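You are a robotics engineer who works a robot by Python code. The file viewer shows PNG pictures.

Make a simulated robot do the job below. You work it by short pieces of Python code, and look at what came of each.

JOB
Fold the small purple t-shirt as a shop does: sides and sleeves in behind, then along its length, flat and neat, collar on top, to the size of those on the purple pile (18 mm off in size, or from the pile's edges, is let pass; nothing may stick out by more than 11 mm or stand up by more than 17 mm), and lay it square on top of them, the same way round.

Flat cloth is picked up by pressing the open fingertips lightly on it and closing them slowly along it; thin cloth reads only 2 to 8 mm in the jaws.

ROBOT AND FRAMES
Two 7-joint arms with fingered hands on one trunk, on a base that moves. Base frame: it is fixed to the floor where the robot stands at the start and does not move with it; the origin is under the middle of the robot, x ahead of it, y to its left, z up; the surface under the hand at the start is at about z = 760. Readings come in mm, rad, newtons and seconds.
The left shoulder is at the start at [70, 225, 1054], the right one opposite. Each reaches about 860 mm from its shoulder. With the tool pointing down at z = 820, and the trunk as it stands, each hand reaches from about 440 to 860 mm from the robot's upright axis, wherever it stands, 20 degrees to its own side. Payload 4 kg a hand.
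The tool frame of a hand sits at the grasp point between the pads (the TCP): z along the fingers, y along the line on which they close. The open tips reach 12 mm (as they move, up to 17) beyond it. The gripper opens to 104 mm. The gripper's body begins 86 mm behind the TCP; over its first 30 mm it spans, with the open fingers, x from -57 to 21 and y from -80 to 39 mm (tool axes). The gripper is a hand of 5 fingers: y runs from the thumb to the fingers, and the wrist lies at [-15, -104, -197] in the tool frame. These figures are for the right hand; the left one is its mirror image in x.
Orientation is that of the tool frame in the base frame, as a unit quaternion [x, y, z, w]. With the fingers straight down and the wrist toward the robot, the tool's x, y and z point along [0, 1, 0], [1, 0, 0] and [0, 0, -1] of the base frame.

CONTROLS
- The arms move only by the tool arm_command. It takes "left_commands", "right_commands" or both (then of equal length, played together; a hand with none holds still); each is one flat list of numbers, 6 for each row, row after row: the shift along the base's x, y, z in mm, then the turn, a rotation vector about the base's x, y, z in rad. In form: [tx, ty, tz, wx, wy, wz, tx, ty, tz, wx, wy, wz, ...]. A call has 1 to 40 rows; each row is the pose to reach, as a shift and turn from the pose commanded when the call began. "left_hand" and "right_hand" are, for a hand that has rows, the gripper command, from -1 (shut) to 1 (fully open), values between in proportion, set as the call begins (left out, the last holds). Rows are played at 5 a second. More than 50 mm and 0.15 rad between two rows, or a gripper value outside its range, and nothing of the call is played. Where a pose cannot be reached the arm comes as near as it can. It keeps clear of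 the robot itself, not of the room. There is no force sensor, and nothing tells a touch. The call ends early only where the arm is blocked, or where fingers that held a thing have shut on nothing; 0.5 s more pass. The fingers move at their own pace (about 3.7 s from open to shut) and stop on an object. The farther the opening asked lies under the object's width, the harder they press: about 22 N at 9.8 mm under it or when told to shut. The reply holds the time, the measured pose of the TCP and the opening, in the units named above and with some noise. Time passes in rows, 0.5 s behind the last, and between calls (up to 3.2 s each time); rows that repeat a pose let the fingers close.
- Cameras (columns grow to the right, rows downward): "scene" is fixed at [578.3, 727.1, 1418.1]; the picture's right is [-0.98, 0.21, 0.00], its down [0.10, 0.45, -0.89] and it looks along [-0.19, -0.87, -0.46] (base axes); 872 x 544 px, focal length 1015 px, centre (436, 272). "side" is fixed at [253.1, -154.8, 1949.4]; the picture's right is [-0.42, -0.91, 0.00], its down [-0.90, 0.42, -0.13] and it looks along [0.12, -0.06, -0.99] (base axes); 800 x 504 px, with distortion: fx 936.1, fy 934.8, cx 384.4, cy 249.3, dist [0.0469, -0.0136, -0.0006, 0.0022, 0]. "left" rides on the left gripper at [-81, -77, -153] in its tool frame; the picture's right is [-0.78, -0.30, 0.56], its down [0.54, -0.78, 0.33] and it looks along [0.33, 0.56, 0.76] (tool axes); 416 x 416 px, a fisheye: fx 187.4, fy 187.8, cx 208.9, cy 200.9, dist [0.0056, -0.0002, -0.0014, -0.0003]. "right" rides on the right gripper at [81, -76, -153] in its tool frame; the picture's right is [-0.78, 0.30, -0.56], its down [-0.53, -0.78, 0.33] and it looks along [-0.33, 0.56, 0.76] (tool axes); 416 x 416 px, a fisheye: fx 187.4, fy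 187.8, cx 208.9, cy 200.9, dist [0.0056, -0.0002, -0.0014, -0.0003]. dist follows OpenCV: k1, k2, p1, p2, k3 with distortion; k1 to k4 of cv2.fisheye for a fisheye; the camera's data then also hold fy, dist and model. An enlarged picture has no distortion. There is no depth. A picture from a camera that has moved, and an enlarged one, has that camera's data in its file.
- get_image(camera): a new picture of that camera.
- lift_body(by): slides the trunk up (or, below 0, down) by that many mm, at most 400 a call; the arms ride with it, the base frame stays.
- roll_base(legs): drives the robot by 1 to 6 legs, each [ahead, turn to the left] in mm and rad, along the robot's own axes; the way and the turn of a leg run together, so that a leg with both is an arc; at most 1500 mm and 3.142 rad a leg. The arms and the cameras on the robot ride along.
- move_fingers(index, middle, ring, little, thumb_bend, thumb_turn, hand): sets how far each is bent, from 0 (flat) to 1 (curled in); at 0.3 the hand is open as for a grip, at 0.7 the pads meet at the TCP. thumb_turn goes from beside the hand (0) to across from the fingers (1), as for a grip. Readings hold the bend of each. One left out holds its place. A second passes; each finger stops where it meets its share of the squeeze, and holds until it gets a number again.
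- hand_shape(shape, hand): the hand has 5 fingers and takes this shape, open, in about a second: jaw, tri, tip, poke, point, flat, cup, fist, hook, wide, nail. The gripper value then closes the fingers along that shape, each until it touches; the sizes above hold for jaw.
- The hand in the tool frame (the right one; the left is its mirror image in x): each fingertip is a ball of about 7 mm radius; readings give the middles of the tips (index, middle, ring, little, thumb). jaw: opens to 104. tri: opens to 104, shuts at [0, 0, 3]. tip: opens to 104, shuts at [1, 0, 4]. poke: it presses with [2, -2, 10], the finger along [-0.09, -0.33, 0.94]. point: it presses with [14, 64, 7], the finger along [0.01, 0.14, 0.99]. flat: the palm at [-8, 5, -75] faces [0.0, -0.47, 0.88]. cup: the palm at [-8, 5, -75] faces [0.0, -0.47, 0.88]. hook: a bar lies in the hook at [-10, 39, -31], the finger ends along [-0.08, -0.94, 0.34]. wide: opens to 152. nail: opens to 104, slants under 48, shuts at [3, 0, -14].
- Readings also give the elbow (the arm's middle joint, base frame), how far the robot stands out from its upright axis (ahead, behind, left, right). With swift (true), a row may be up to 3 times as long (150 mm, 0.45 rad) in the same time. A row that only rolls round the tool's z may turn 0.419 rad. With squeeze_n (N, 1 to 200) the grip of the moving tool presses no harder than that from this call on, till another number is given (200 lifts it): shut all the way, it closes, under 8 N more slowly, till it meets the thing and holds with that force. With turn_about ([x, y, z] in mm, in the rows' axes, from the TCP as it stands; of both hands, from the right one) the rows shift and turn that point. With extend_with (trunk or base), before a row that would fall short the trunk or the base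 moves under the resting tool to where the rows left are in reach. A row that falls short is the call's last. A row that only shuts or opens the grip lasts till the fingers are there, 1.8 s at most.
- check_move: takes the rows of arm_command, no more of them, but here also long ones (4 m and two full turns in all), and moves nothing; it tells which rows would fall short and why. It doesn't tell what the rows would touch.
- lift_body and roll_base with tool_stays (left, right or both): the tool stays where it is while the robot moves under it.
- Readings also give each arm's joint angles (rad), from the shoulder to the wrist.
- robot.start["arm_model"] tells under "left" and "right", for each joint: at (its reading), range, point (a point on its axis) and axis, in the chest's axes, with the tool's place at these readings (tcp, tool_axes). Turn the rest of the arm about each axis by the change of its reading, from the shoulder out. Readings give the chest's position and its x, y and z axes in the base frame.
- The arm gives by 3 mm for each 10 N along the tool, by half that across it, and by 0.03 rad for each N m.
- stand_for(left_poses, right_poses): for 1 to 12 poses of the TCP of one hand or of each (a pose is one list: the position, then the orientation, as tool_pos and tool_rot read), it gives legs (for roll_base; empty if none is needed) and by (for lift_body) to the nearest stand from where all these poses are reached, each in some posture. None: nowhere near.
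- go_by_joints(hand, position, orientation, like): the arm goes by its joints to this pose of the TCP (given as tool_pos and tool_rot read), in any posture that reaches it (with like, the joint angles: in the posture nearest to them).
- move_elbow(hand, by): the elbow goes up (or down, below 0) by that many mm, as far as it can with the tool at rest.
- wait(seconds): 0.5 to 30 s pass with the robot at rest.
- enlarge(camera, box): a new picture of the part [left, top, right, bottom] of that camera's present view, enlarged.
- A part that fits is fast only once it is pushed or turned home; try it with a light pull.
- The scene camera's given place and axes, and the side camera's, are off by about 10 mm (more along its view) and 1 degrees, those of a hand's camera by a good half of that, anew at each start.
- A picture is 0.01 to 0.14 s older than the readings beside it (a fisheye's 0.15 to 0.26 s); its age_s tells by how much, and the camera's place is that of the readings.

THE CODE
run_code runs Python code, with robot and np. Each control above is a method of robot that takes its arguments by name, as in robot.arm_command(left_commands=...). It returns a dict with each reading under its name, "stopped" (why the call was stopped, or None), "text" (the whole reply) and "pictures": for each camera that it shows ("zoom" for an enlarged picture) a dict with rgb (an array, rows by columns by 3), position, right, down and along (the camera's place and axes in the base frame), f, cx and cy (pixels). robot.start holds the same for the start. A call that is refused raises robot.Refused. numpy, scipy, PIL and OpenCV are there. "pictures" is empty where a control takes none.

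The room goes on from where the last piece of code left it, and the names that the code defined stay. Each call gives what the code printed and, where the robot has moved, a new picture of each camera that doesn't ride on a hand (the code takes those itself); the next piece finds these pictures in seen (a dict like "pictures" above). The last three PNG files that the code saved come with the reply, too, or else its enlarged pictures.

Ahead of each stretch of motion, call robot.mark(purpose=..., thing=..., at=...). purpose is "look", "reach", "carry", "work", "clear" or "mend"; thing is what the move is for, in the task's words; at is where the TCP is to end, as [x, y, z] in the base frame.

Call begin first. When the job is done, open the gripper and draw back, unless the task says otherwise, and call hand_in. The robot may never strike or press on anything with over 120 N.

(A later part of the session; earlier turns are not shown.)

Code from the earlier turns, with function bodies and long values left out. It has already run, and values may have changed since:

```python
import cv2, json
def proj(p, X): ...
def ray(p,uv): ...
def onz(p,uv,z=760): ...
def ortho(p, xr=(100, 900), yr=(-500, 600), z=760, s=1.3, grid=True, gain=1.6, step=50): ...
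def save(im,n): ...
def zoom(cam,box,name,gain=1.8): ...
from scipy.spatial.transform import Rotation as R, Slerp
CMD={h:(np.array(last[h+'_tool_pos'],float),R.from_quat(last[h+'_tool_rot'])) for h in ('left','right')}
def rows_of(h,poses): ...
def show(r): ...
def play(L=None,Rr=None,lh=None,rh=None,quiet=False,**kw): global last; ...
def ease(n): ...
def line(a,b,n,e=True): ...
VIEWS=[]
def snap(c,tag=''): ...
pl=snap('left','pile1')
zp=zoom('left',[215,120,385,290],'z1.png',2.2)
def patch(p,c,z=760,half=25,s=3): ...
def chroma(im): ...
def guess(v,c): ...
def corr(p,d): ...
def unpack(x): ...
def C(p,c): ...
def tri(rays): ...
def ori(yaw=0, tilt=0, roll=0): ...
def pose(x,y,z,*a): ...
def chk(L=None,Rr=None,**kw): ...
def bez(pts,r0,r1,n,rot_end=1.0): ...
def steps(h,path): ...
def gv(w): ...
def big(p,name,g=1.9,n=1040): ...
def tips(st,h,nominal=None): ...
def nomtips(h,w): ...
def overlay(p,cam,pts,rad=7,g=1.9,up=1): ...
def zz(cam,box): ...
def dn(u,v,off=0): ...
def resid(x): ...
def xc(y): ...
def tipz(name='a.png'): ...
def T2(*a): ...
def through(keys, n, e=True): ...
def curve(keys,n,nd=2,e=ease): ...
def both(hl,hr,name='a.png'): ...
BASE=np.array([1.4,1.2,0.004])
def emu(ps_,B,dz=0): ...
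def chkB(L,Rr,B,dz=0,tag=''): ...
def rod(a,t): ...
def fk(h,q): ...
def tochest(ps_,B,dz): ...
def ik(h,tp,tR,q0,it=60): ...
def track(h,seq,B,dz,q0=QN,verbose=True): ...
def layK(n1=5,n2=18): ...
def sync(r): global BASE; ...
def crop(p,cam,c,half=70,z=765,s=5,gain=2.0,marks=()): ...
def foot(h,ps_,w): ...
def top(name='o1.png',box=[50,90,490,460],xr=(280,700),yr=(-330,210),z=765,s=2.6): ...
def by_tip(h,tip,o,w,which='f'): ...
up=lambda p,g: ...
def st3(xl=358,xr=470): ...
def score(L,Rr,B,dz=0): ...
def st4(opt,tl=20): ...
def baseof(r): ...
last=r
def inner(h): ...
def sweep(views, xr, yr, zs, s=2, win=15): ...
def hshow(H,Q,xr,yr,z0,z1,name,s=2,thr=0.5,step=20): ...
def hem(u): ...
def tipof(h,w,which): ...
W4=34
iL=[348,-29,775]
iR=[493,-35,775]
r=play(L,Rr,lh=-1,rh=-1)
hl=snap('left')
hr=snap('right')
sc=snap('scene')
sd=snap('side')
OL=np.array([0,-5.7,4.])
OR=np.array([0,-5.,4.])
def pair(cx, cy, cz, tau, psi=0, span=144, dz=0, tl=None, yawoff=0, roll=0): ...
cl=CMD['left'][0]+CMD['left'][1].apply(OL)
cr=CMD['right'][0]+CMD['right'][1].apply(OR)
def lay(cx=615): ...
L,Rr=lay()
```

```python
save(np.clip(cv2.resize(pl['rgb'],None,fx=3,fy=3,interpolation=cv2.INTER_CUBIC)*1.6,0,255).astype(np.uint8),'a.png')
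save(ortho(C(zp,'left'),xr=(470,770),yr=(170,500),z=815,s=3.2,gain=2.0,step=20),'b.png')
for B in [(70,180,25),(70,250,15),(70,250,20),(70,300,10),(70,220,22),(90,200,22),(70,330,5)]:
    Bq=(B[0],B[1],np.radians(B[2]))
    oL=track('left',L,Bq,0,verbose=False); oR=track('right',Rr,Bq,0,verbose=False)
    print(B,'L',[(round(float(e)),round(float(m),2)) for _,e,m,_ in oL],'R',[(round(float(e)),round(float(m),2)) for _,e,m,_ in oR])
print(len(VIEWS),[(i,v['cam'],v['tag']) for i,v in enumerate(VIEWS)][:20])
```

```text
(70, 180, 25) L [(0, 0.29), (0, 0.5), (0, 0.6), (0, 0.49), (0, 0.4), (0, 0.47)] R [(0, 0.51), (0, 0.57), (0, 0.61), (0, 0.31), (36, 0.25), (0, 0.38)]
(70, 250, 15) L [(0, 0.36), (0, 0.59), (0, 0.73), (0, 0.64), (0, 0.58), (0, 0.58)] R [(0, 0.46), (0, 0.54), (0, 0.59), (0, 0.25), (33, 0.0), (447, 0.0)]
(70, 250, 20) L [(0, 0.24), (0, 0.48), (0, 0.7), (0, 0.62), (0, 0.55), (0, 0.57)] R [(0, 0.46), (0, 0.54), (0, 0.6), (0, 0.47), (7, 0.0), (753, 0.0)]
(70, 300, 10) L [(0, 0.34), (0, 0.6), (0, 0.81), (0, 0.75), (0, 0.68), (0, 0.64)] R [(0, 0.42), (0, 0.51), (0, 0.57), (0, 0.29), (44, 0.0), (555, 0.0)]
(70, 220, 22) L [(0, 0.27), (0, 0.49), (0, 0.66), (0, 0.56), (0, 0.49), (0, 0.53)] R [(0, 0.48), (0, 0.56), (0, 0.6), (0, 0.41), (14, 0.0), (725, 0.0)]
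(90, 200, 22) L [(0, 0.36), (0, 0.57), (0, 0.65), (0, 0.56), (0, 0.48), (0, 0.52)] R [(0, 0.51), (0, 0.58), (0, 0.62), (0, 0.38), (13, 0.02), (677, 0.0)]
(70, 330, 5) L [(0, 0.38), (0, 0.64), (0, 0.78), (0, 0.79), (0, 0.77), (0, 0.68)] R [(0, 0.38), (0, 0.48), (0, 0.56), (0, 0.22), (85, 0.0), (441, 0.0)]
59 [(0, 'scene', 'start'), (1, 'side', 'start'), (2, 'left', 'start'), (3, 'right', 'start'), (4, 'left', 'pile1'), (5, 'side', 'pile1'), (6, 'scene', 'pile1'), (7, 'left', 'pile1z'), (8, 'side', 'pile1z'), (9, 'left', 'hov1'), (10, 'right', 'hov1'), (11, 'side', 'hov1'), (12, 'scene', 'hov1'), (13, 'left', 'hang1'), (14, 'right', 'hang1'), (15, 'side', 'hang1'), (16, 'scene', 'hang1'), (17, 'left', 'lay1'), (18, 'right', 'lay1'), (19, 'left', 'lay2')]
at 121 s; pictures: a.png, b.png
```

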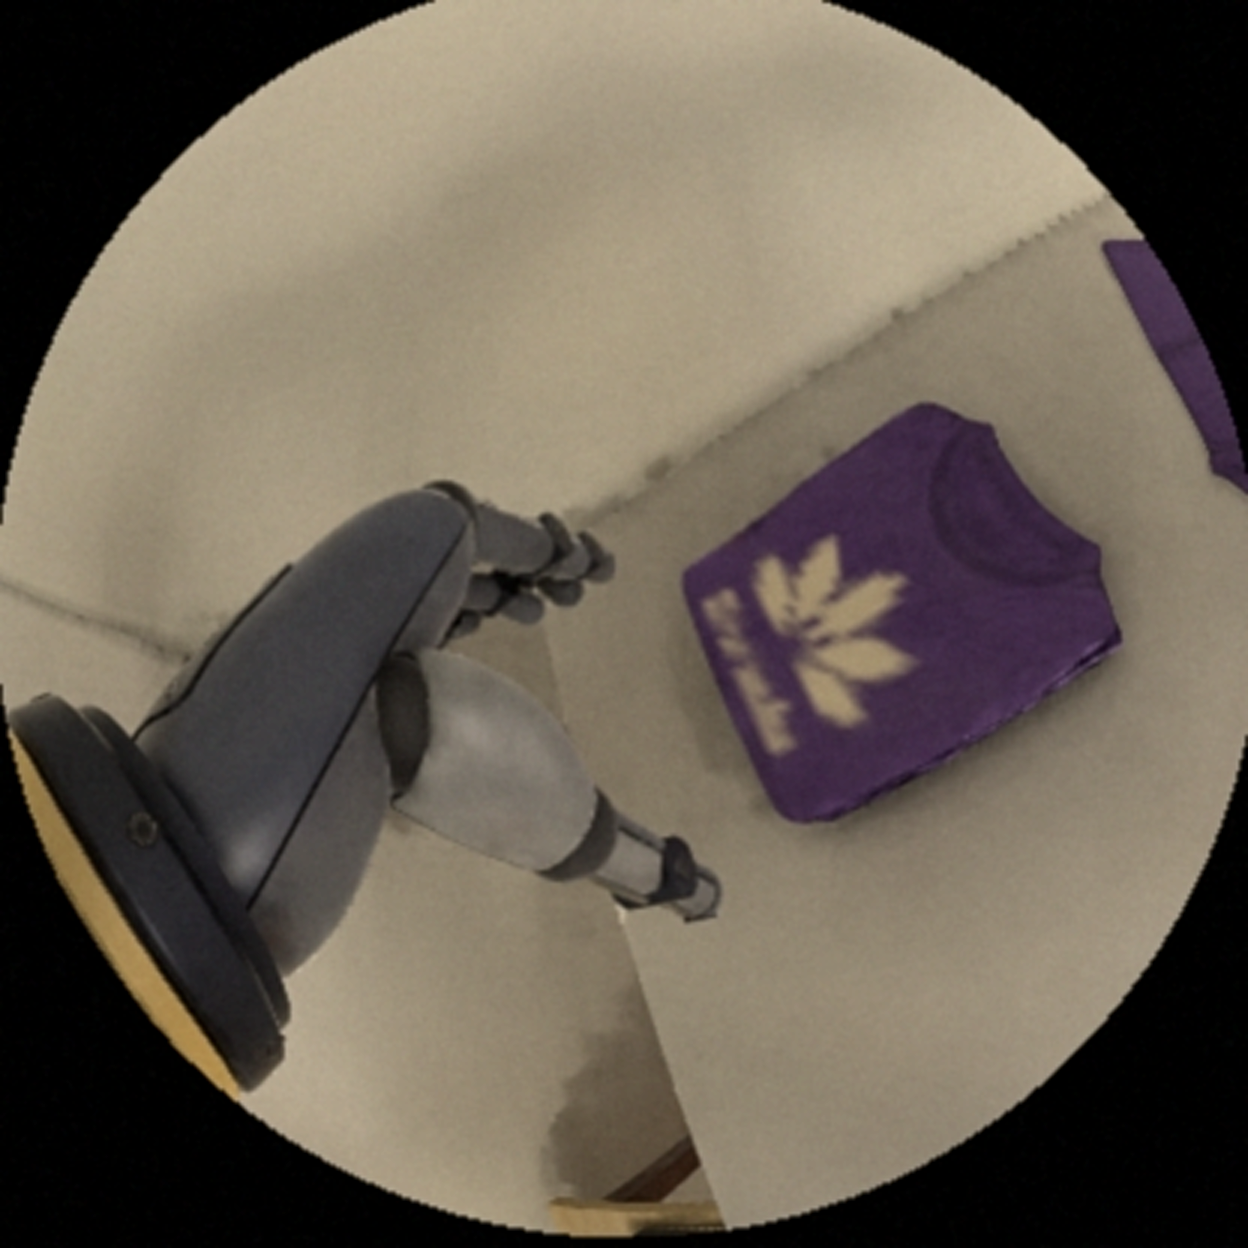

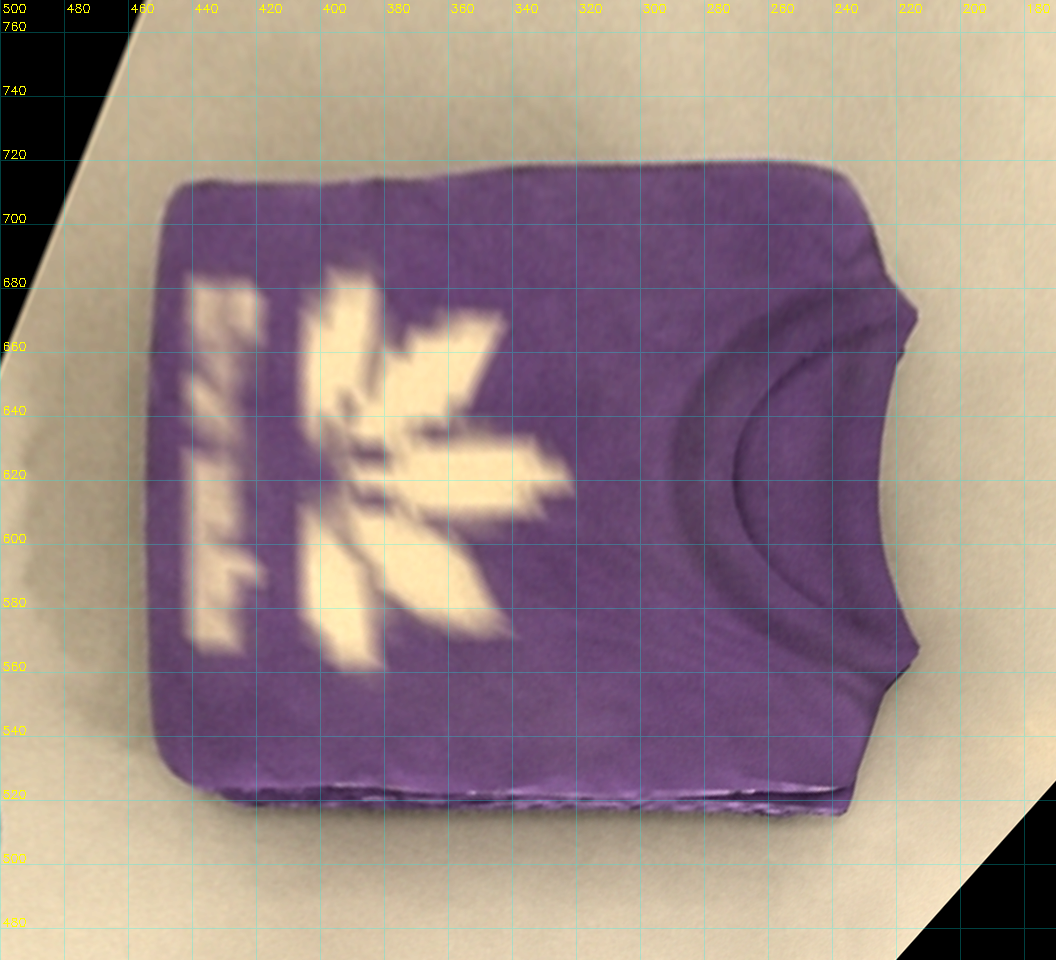

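```python
def overlay(p,cam,pts,s=2,gain=2.0):
    im=np.clip(cv2.resize(p['rgb'],None,fx=s,fy=s,interpolation=cv2.INTER_CUBIC)*gain,0,255).astype(np.uint8).copy()
    c=C(p,cam)
    for P,t in pts:
        uv=np.array(proj(c,np.array(P,float))).ravel()[:2]
        if np.all(np.isfinite(uv)) and abs(uv).max()<5000:
            q=(int((uv[0]+.5)*s),int((uv[1]+.5)*s)); cv2.circle(im,q,3,(0,255,0),-1); cv2.putText(im,t,(q[0]+3,q[1]-3),0,0.4,(255,255,0),1)
    return im
pts=[((x,0,z),f'{x},{z}') for x in(0,50,100,150) for z in (500,600,700,760,850,950)]
save(overlay(VIEWS[0]['p'],'scene',pts),'a.png')
pts=[((x,0,z),f'{x},{z}') for x in(0,100,200) for z in (200,400,600,760)]
save(overlay(hl,'left',pts,s=3,gain=2.5),'b.png')
ims=[np.clip(VIEWS[i]['p']['rgb']*1.7,0,255).astype(np.uint8) for i in range(len(VIEWS)) if VIEWS[i]['cam'] in('left','right') and VIEWS[i]['p']['rgb'].shape[:2]==(416,416)]
print(len(ims)); ims=ims[:20]+[np.zeros_like(ims[0])]*(20-len(ims[:20]))
save(np.vstack([np.hstack(ims[i:i+5]) for i in range(0,20,5)]),'c.png')
```

```text
45
at 121 s; pictures: a.png, b.png
```

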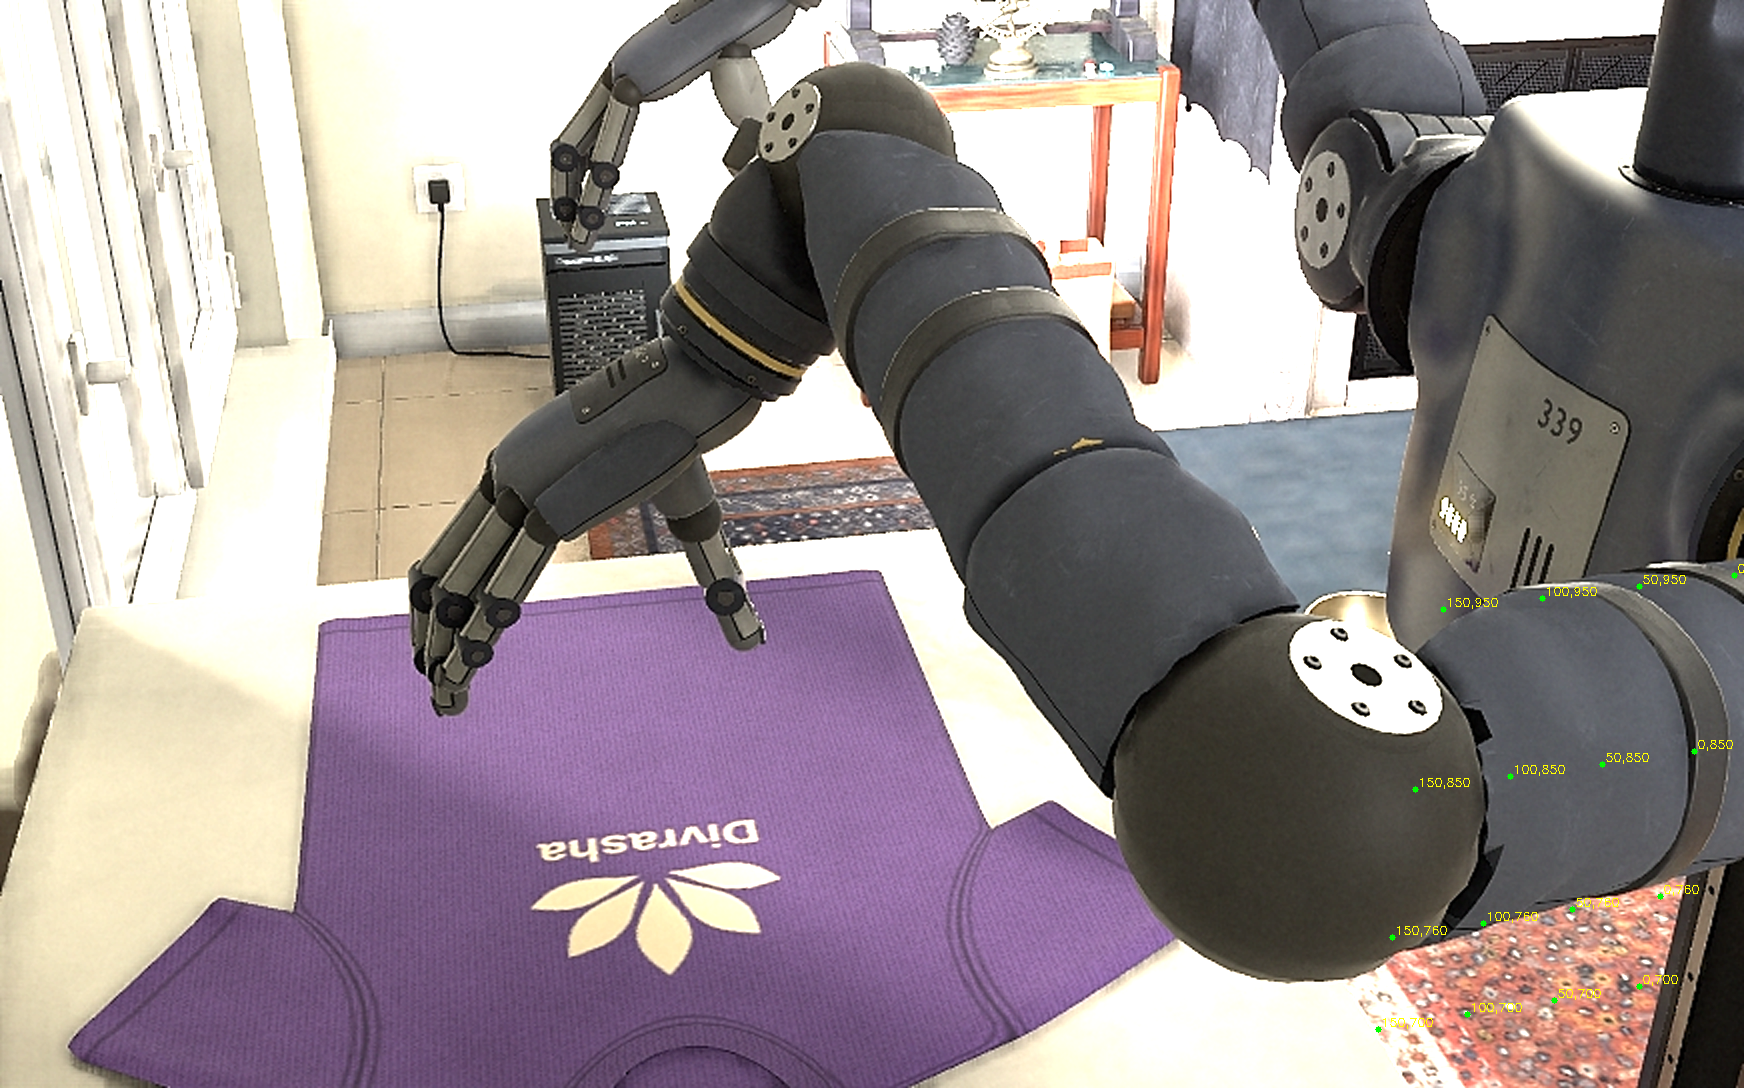

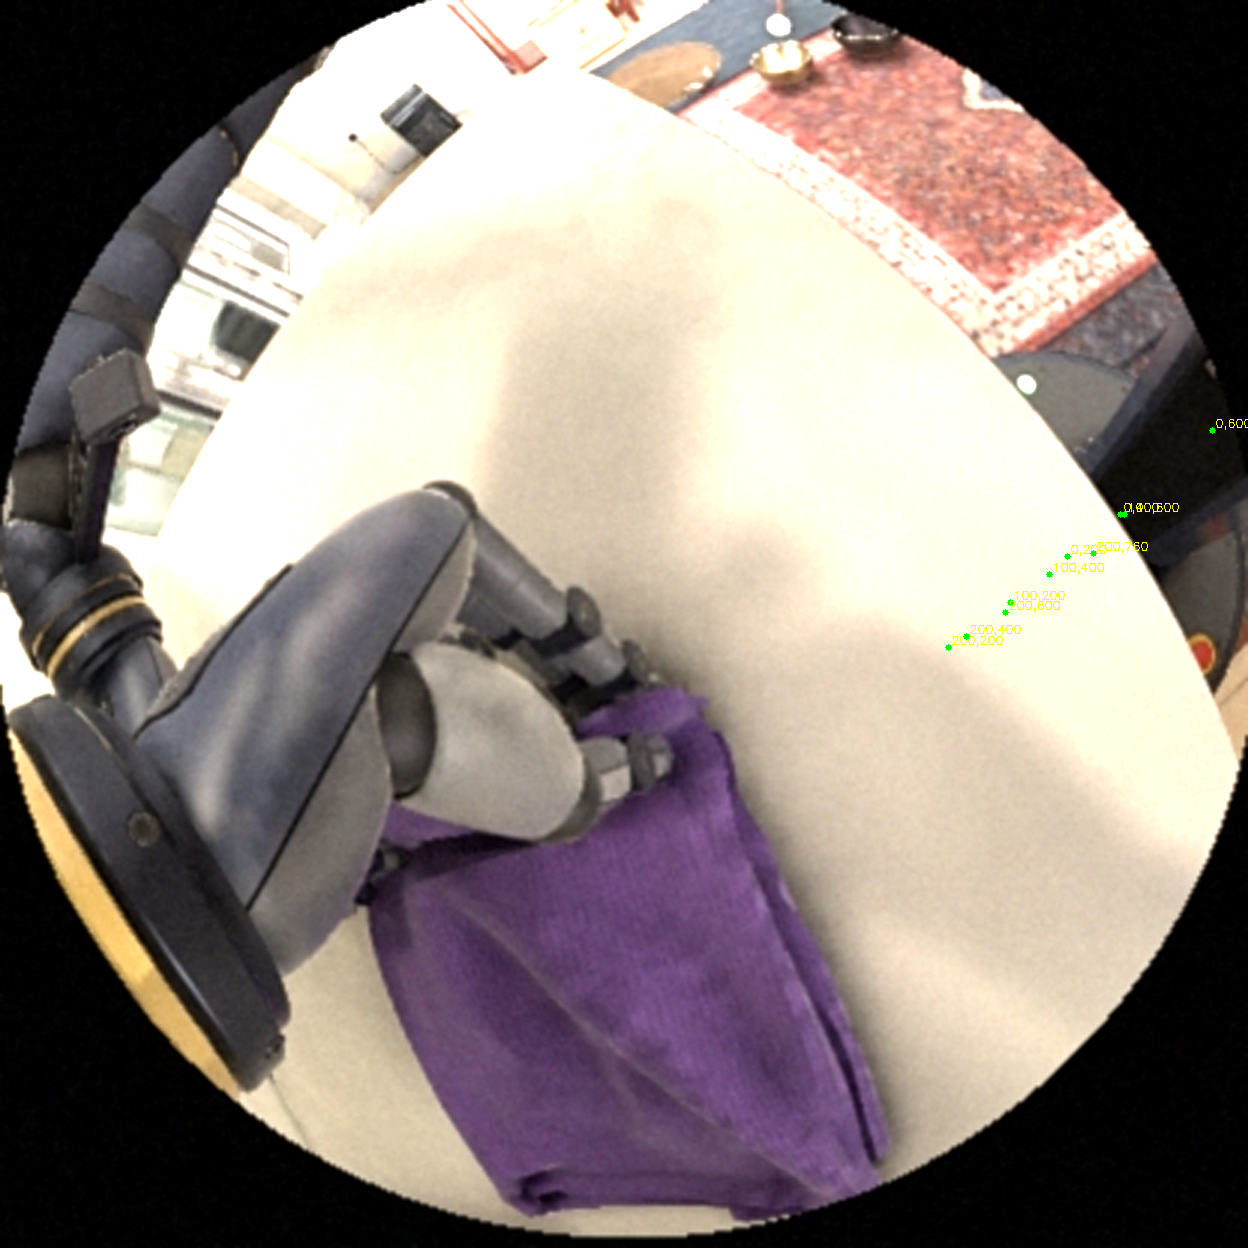

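```python
def basepath(legs,B0=None,n=8):
    x,y,h=BASE if B0 is None else B0; out=[]
    for a,t in legs:
        for i in range(n):
            da,dt=a/n,t/n
            c=da*(np.sinc(dt/2/np.pi)); x+=c*np.cos(h+dt/2); y+=c*np.sin(h+dt/2); h+=dt; out.append((x,y,h))
    return out
def follow(H,path,verbose=False,dz=0):
    res={}
    for h,P in zip(('left','right'),H):
        q=np.array(last[h+'_joint angles']); e=0;m=9
        for B in [tuple(BASE)]+path:
            q,err,mg,pts=ik(h,*tochest(P,B,dz),q); e=max(e,err); m=min(m,mg.min())
            if verbose: print(h[0],np.round(B,2),round(err,1),round(mg.min(),2),mg.argmin()+1,np.round(q,2),np.round(pts[3]))
        res[h]=(round(float(e),1),round(float(m),2))
    return res
for H in [(440,40,1035),(440,100,1035),(500,100,1035),(500,150,1070),(420,150,1070)]:
    for th in (30,40,50,60):
        print(H,th,follow(pair(*H,0),basepath([[0,np.radians(th+2.8)],[150,0]],n=5)))
K=[(615,200,1065,0),(615,260,1010,-8),(615,340,935,-16),(615,445,838,-22),(615,445,838,-30),(615,480,870,-10)]
P=[pair(*k) for k in K]; L=[p[0] for p in P]; Rr=[p[1] for p in P]
for B in [(105,130,30),(105,100,32),(105,160,27),(105,190,25),(120,100,30),(120,130,28),(120,70,33)]:
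    Bq=(B[0],B[1],np.radians(B[2]))
    oL=track('left',L,Bq,0,verbose=False); oR=track('right',Rr,Bq,0,verbose=False)
    print(B,'L',[(round(float(e)),round(float(m),2)) for _,e,m,_ in oL],'R',[(round(float(e)),round(float(m),2)) for _,e,m,_ in oR])
```

```text
(440, 40, 1035) 30 {'left': (0.0, 0.4), 'right': (0.0, 0.14)}
(440, 40, 1035) 40 {'left': (0.0, 0.22), 'right': (0.0, 0.12)}
(440, 40, 1035) 50 {'left': (0.0, 0.03), 'right': (0.0, 0.15)}
(440, 40, 1035) 60 {'left': (109.1, 0.0), 'right': (0.0, 0.21)}
(440, 100, 1035) 30 {'left': (0.0, 0.37), 'right': (0.0, 0.18)}
(440, 100, 1035) 40 {'left': (0.0, 0.36), 'right': (0.0, 0.12)}
(440, 100, 1035) 50 {'left': (0.0, 0.16), 'right': (0.0, 0.11)}
(440, 100, 1035) 60 {'left': (25.2, 0.0), 'right': (0.0, 0.17)}
(500, 100, 1035) 30 {'left': (0.0, 0.49), 'right': (0.0, 0.35)}
(500, 100, 1035) 40 {'left': (0.0, 0.26), 'right': (0.0, 0.28)}
(500, 100, 1035) 50 {'left': (0.0, 0.03), 'right': (0.0, 0.28)}
(500, 100, 1035) 60 {'left': (151.7, 0.0), 'right': (0.0, 0.34)}
(500, 150, 1070) 30 {'left': (0.0, 0.47), 'right': (0.0, 0.17)}
(500, 150, 1070) 40 {'left': (0.0, 0.33), 'right': (0.0, 0.17)}
(500, 150, 1070) 50 {'left': (0.0, 0.08), 'right': (0.0, 0.17)}
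(500, 150, 1070) 60 {'left': (146.2, 0.0), 'right': (0.0, 0.17)}
(420, 150, 1070) 30 {'left': (0.0, 0.38), 'right': (0.0, 0.28)}
(420, 150, 1070) 40 {'left': (0.0, 0.38), 'right': (0.0, 0.19)}
(420, 150, 1070) 50 {'left': (0.0, 0.28), 'right': (0.0, 0.15)}
(420, 150, 1070) 60 {'left': (0.0, 0.1), 'right': (0.0, 0.17)}
(105, 130, 30) L [(0, 0.36), (0, 0.55), (0, 0.54), (0, 0.42), (0, 0.36), (0, 0.41)] R [(0, 0.55), (0, 0.61), (0, 0.64), (0, 0.38), (11, 0.24), (0, 0.44)]
(105, 100, 32) L [(0, 0.37), (0, 0.53), (0, 0.49), (0, 0.34), (0, 0.27), (0, 0.35)] R [(0, 0.56), (0, 0.61), (0, 0.63), (0, 0.26), (26, 0.23), (0, 0.35)]
(105, 160, 27) L [(0, 0.37), (0, 0.56), (0, 0.59), (0, 0.48), (0, 0.43), (0, 0.47)] R [(0, 0.54), (0, 0.6), (0, 0.63), (0, 0.42), (0, 0.21), (0, 0.46)]
(105, 190, 25) L [(0, 0.34), (0, 0.55), (0, 0.64), (0, 0.54), (0, 0.5), (0, 0.52)] R [(0, 0.52), (0, 0.59), (0, 0.63), (0, 0.48), (0, 0.33), (0, 0.52)]
(120, 100, 30) L [(0, 0.45), (0, 0.55), (0, 0.51), (0, 0.38), (0, 0.32), (0, 0.38)] R [(0, 0.58), (0, 0.62), (0, 0.64), (0, 0.23), (25, 0.2), (0, 0.31)]
(120, 130, 28) L [(0, 0.44), (0, 0.59), (0, 0.56), (0, 0.44), (0, 0.39), (0, 0.44)] R [(0, 0.56), (0, 0.62), (0, 0.64), (0, 0.34), (5, 0.09), (0, 0.4)]
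(120, 70, 33) L [(0, 0.44), (0, 0.5), (0, 0.45), (0, 0.3), (0, 0.21), (0, 0.31)] R [(0, 0.58), (0, 0.63), (0, 0.64), (13, 0.26), (38, 0.24), (0, 0.21)]
at 121 s; pictures: none, as the robot has not moved
```

```python
c0=(cl+cr)/2
# keys: x,y,z,tau_right,tau_left,psi,dz,yawoff
KEYS=[(c0[0],c0[1],c0[2],19,15,-6.5,-2.7,4.5),(419,-38,795,19,16,-6.3,-1,4.3),(420,-24,850,17,15,-5,0,3.5),(424,3,930,10,9,-3,0,2),(440,33,1005,3,3,-1,0,0.6),(490,57,1050,0,0,0,0,0),(540,70,1065,0,0,0,0,0)]
def kp(k,span=143.5): return pair(k[0],k[1],k[2],k[3],psi=k[5],dz=k[6],tl=k[4],yawoff=k[7],span=span)
A=curve(KEYS[:3],7,nd=3); B_=curve(KEYS[2:],14,nd=3)
P=[kp(k) for k in A]; L=[p[0] for p in P]; Rr=[p[1] for p in P]
P2=[kp(k) for k in B_]; L2=[p[0] for p in P2]; R2=[p[1] for p in P2]
print(np.round(A,1)); print(steps('left',L+L2),steps('right',Rr+R2)); print(kp(KEYS[0])[0][0],kp(KEYS[0])[1][0])
t=chk(L+L2,Rr+R2)
if t.startswith('every'):
    robot.mark(purpose='carry',thing='the folded purple t-shirt',at=[float(v) for v in R2[-1][0]])
    r=play(L,Rr)
    hl=snap('left','lift4a'); hr=snap('right','lift4a'); both(hl,hr,'a.png')
```

```text
[[419.  -39.8 777.5  19.   15.4  -6.5  -2.1   4.4]
 [419.  -38.7 789.1  19.   15.9  -6.4  -1.3   4.4]
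 [419.  -36.8 803.   18.9  16.   -6.2  -0.8   4.2]
 [419.2 -33.9 817.6  18.6  15.9  -5.9  -0.4   4. ]
 [419.5 -30.3 831.3  18.   15.7  -5.6  -0.1   3.8]
 [419.8 -26.7 842.5  17.5  15.4  -5.3  -0.    3.6]
 [420.  -24.  850.   17.   15.   -5.   -0.    3.5]]
(np.float64(27.2), 0.036) (np.float64(27.5), 0.042)
[347.44307389 -38.69359535 773.31791674] [490.3684566  -44.97795412 773.63939706]
every row is in reach
left fingertips at the last pose, as now bent (base frame): [[461.0, 61.0, 1065.0], [478.0, 60.0, 1065.0], [495.0, 63.0, 1068.0], [509.0, 62.0, 1081.0], [468.0, 79.0, 1065.0]]
right fingertips at the last pose, as now bent (base frame): [[605.0, 80.0, 1064.0], [622.0, 80.0, 1064.0], [640.0, 76.0, 1068.0], [655.0, 76.0, 1081.0], [611.0, 60.0, 1066.0]]
left pos [347.7 -24.1 852.9] err [-0.7  0.2  0.5] [ 0.001 -0.    -0.002] w 0.0 q [1.368, 0.438, -1.332, 2.166, 1.447, -1.419, 0.147] elb [397.0, 326.0, 997.0]
right pos [491.7 -26.4 855.3] err [0.1 0.2 0. ] [ 0.     0.002 -0.004] w 0.0 q [1.237, 0.661, -1.267, 1.758, 1.89, -0.925, -0.705] elb [317.0, -431.0, 971.0]
stopped None clock 122.8 chest [9.0, -2.7, 1059.1]
at 123 s; pictures: scene, side, a.png
```

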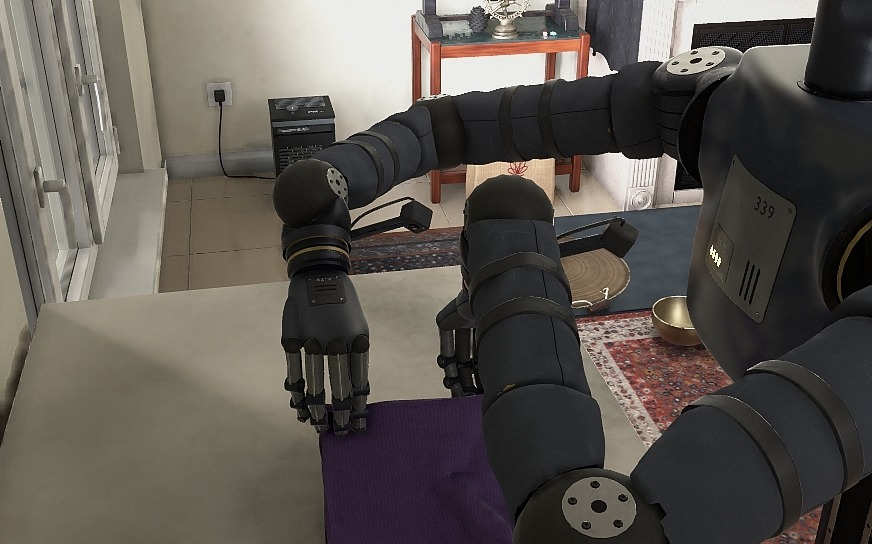

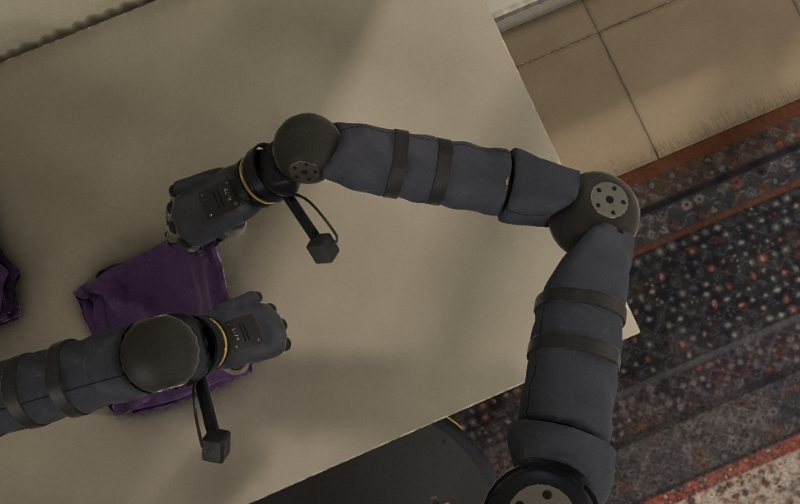

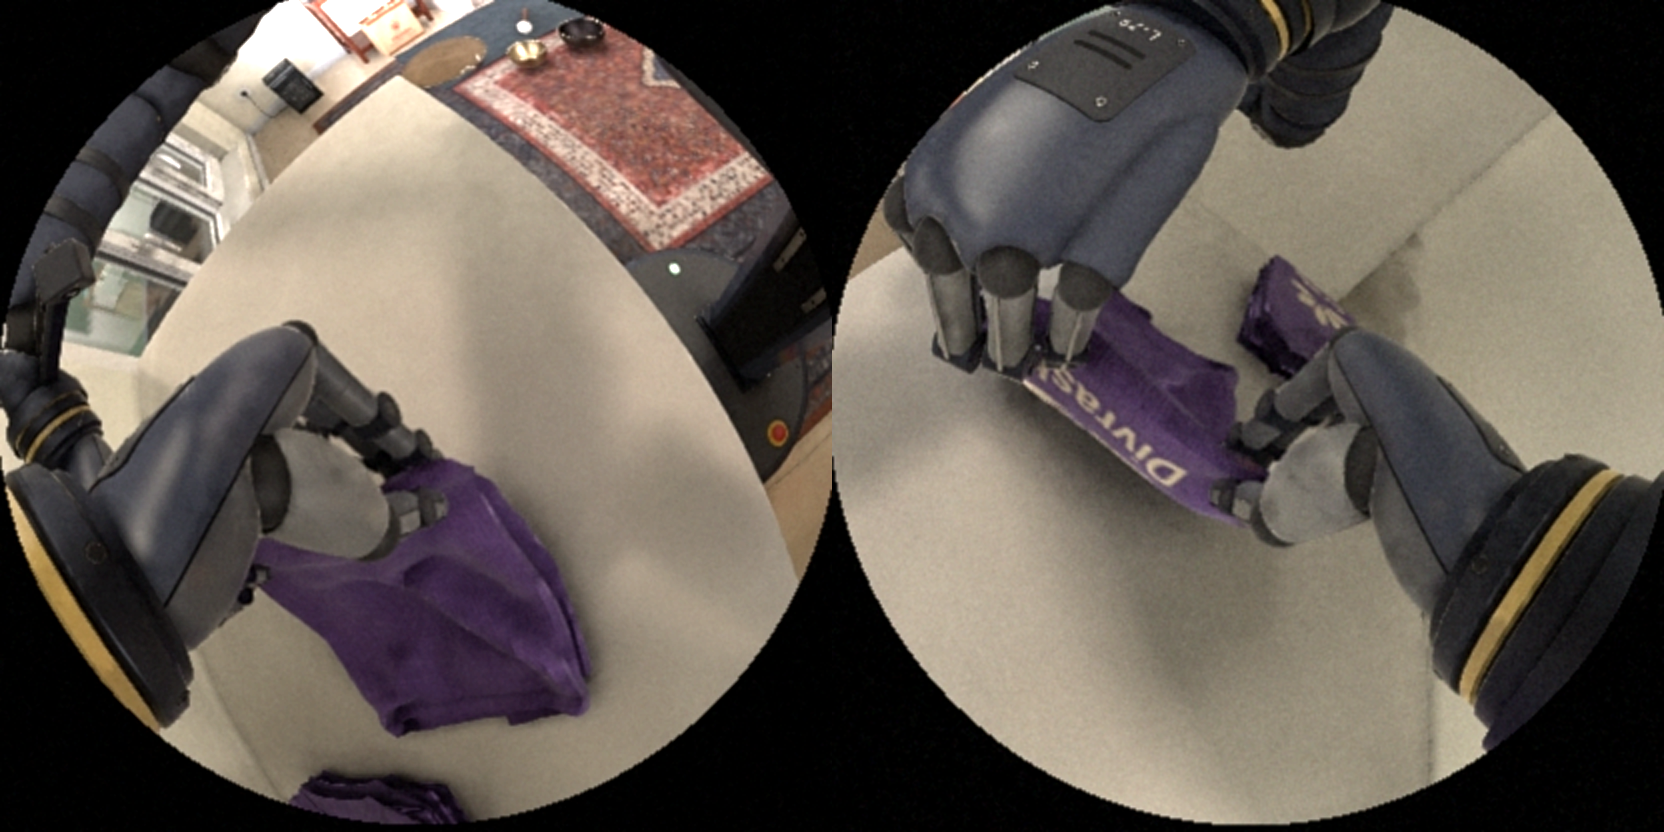

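```python
cs=C(seen['scene'],'scene')
for P_ in [(440,70,830),(640,70,830),(440,50,830),(640,50,830),(440,50,850)]: print(P_,proj(cs,np.array(P_,float)))
KEYS2=[(420,-24,850,17,15,-5,0,3.5),(424,3,930,10,9,-3,0,2),(440,30,1005,3,3,-1,0,0.6),(490,48,1052,0,0,0,0,0),(545,55,1068,0,0,0,0,0)]
P2=[kp(k) for k in curve(KEYS2,14,nd=3)]; L2=[p[0] for p in P2]; R2=[p[1] for p in P2]
print(steps('left',L2),steps('right',R2))
t=chk(L2,R2)
if t.startswith('every'):
    r=play(L2,R2)
    hl=snap('left','hang4'); hr=snap('right','hang4'); both(hl,hr,'a.png')
```

```text
(440, 70, 830) [429.17674568 502.23156806]
(640, 70, 830) [190.97369814 538.1245408 ]
(440, 50, 830) [424.25917876 487.26793443]
(640, 50, 830) [190.65227106 521.74480086]
(440, 50, 850) [424.17103238 469.210674  ]
(np.float64(27.3), 0.036) (np.float64(27.5), 0.043)
every row is in reach
left fingertips at the last pose, as now bent (base frame): [[466.0, 46.0, 1068.0], [484.0, 46.0, 1067.0], [500.0, 48.0, 1071.0], [514.0, 47.0, 1084.0], [474.0, 64.0, 1068.0]]
right fingertips at the last pose, as now bent (base frame): [[611.0, 64.0, 1067.0], [627.0, 64.0, 1067.0], [645.0, 61.0, 1071.0], [660.0, 61.0, 1084.0], [616.0, 46.0, 1069.0]]
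left pos [ 472.1   49.  1072.6] err [-1.1 -0.3  0.6] [ 0.002  0.002 -0.004] w 0.0 q [1.611, 0.595, -0.941, 1.689, 1.925, -1.602, -0.298] elb [380.0, 376.0, 1078.0]
right pos [ 617.1   60.4 1072.5] err [0.4 0.4 0.5] [ 0.004 -0.004  0.002] w 0.0 q [1.869, -0.112, -1.318, 0.503, 2.051, -1.536, -0.892] elb [380.0, -190.0, 1155.0]
stopped None clock 126.2 chest [8.8, -2.8, 1059.7]
at 127 s; pictures: scene, side, a.png
```

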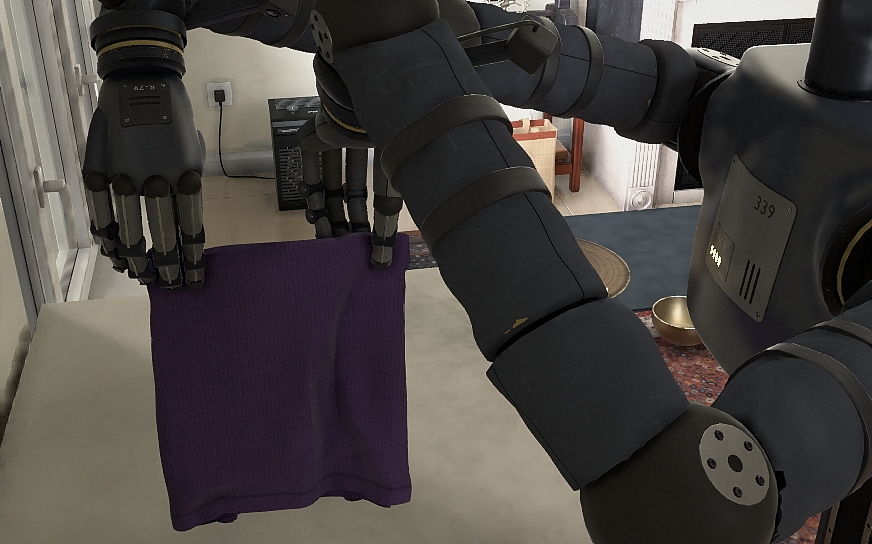

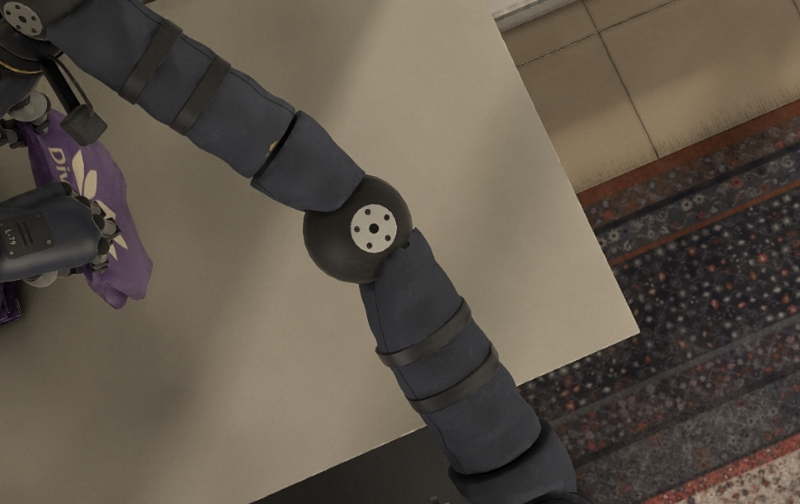

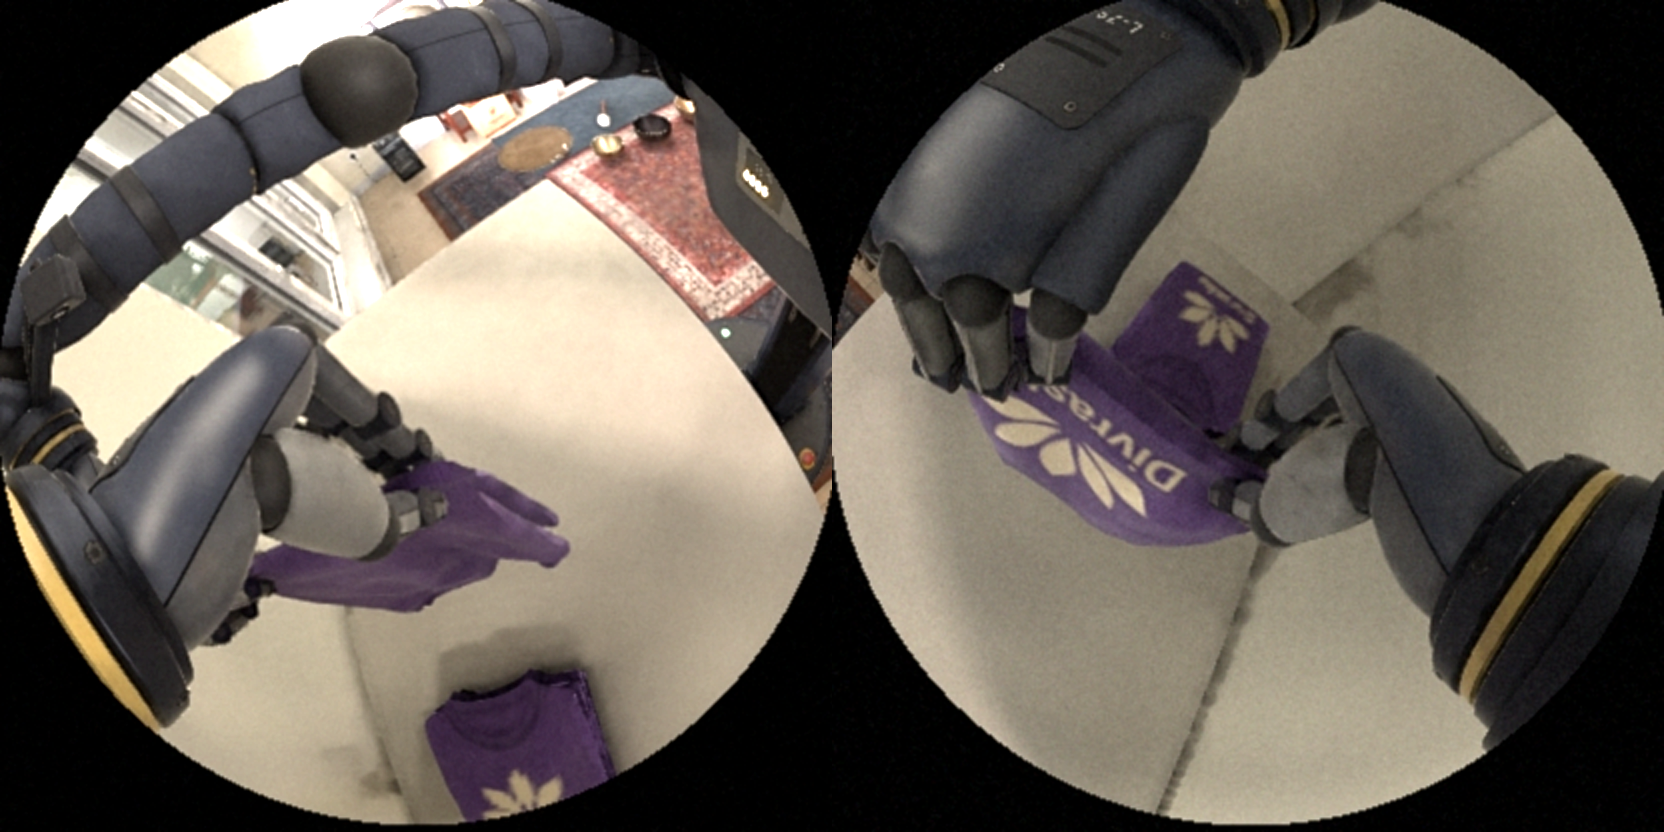

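```python
zs4=zz('scene',[110,200,450,540]); zd4=zz('side',[0,90,230,320]); zl4=zz('left',[110,190,310,390]); zr4=zz('right',[60,110,260,310])
for p in (zs4,zd4,zl4,zr4): print(p['rgb'].shape)
def up2(p,g,s=2): return np.clip(cv2.resize(p['rgb'],None,fx=s,fy=s,interpolation=cv2.INTER_CUBIC)*g,0,255).astype(np.uint8)
save(up2(zs4,3.0),'a.png'); save(up2(zd4,2.5),'b.png'); save(np.hstack([up2(zl4,1.7),up2(zr4,2.0)]),'c.png')
```

```text
(544, 872, 3)
(506, 800, 3)
(416, 416, 3)
(416, 416, 3)
at 127 s; pictures: a.png, b.png, c.png
```

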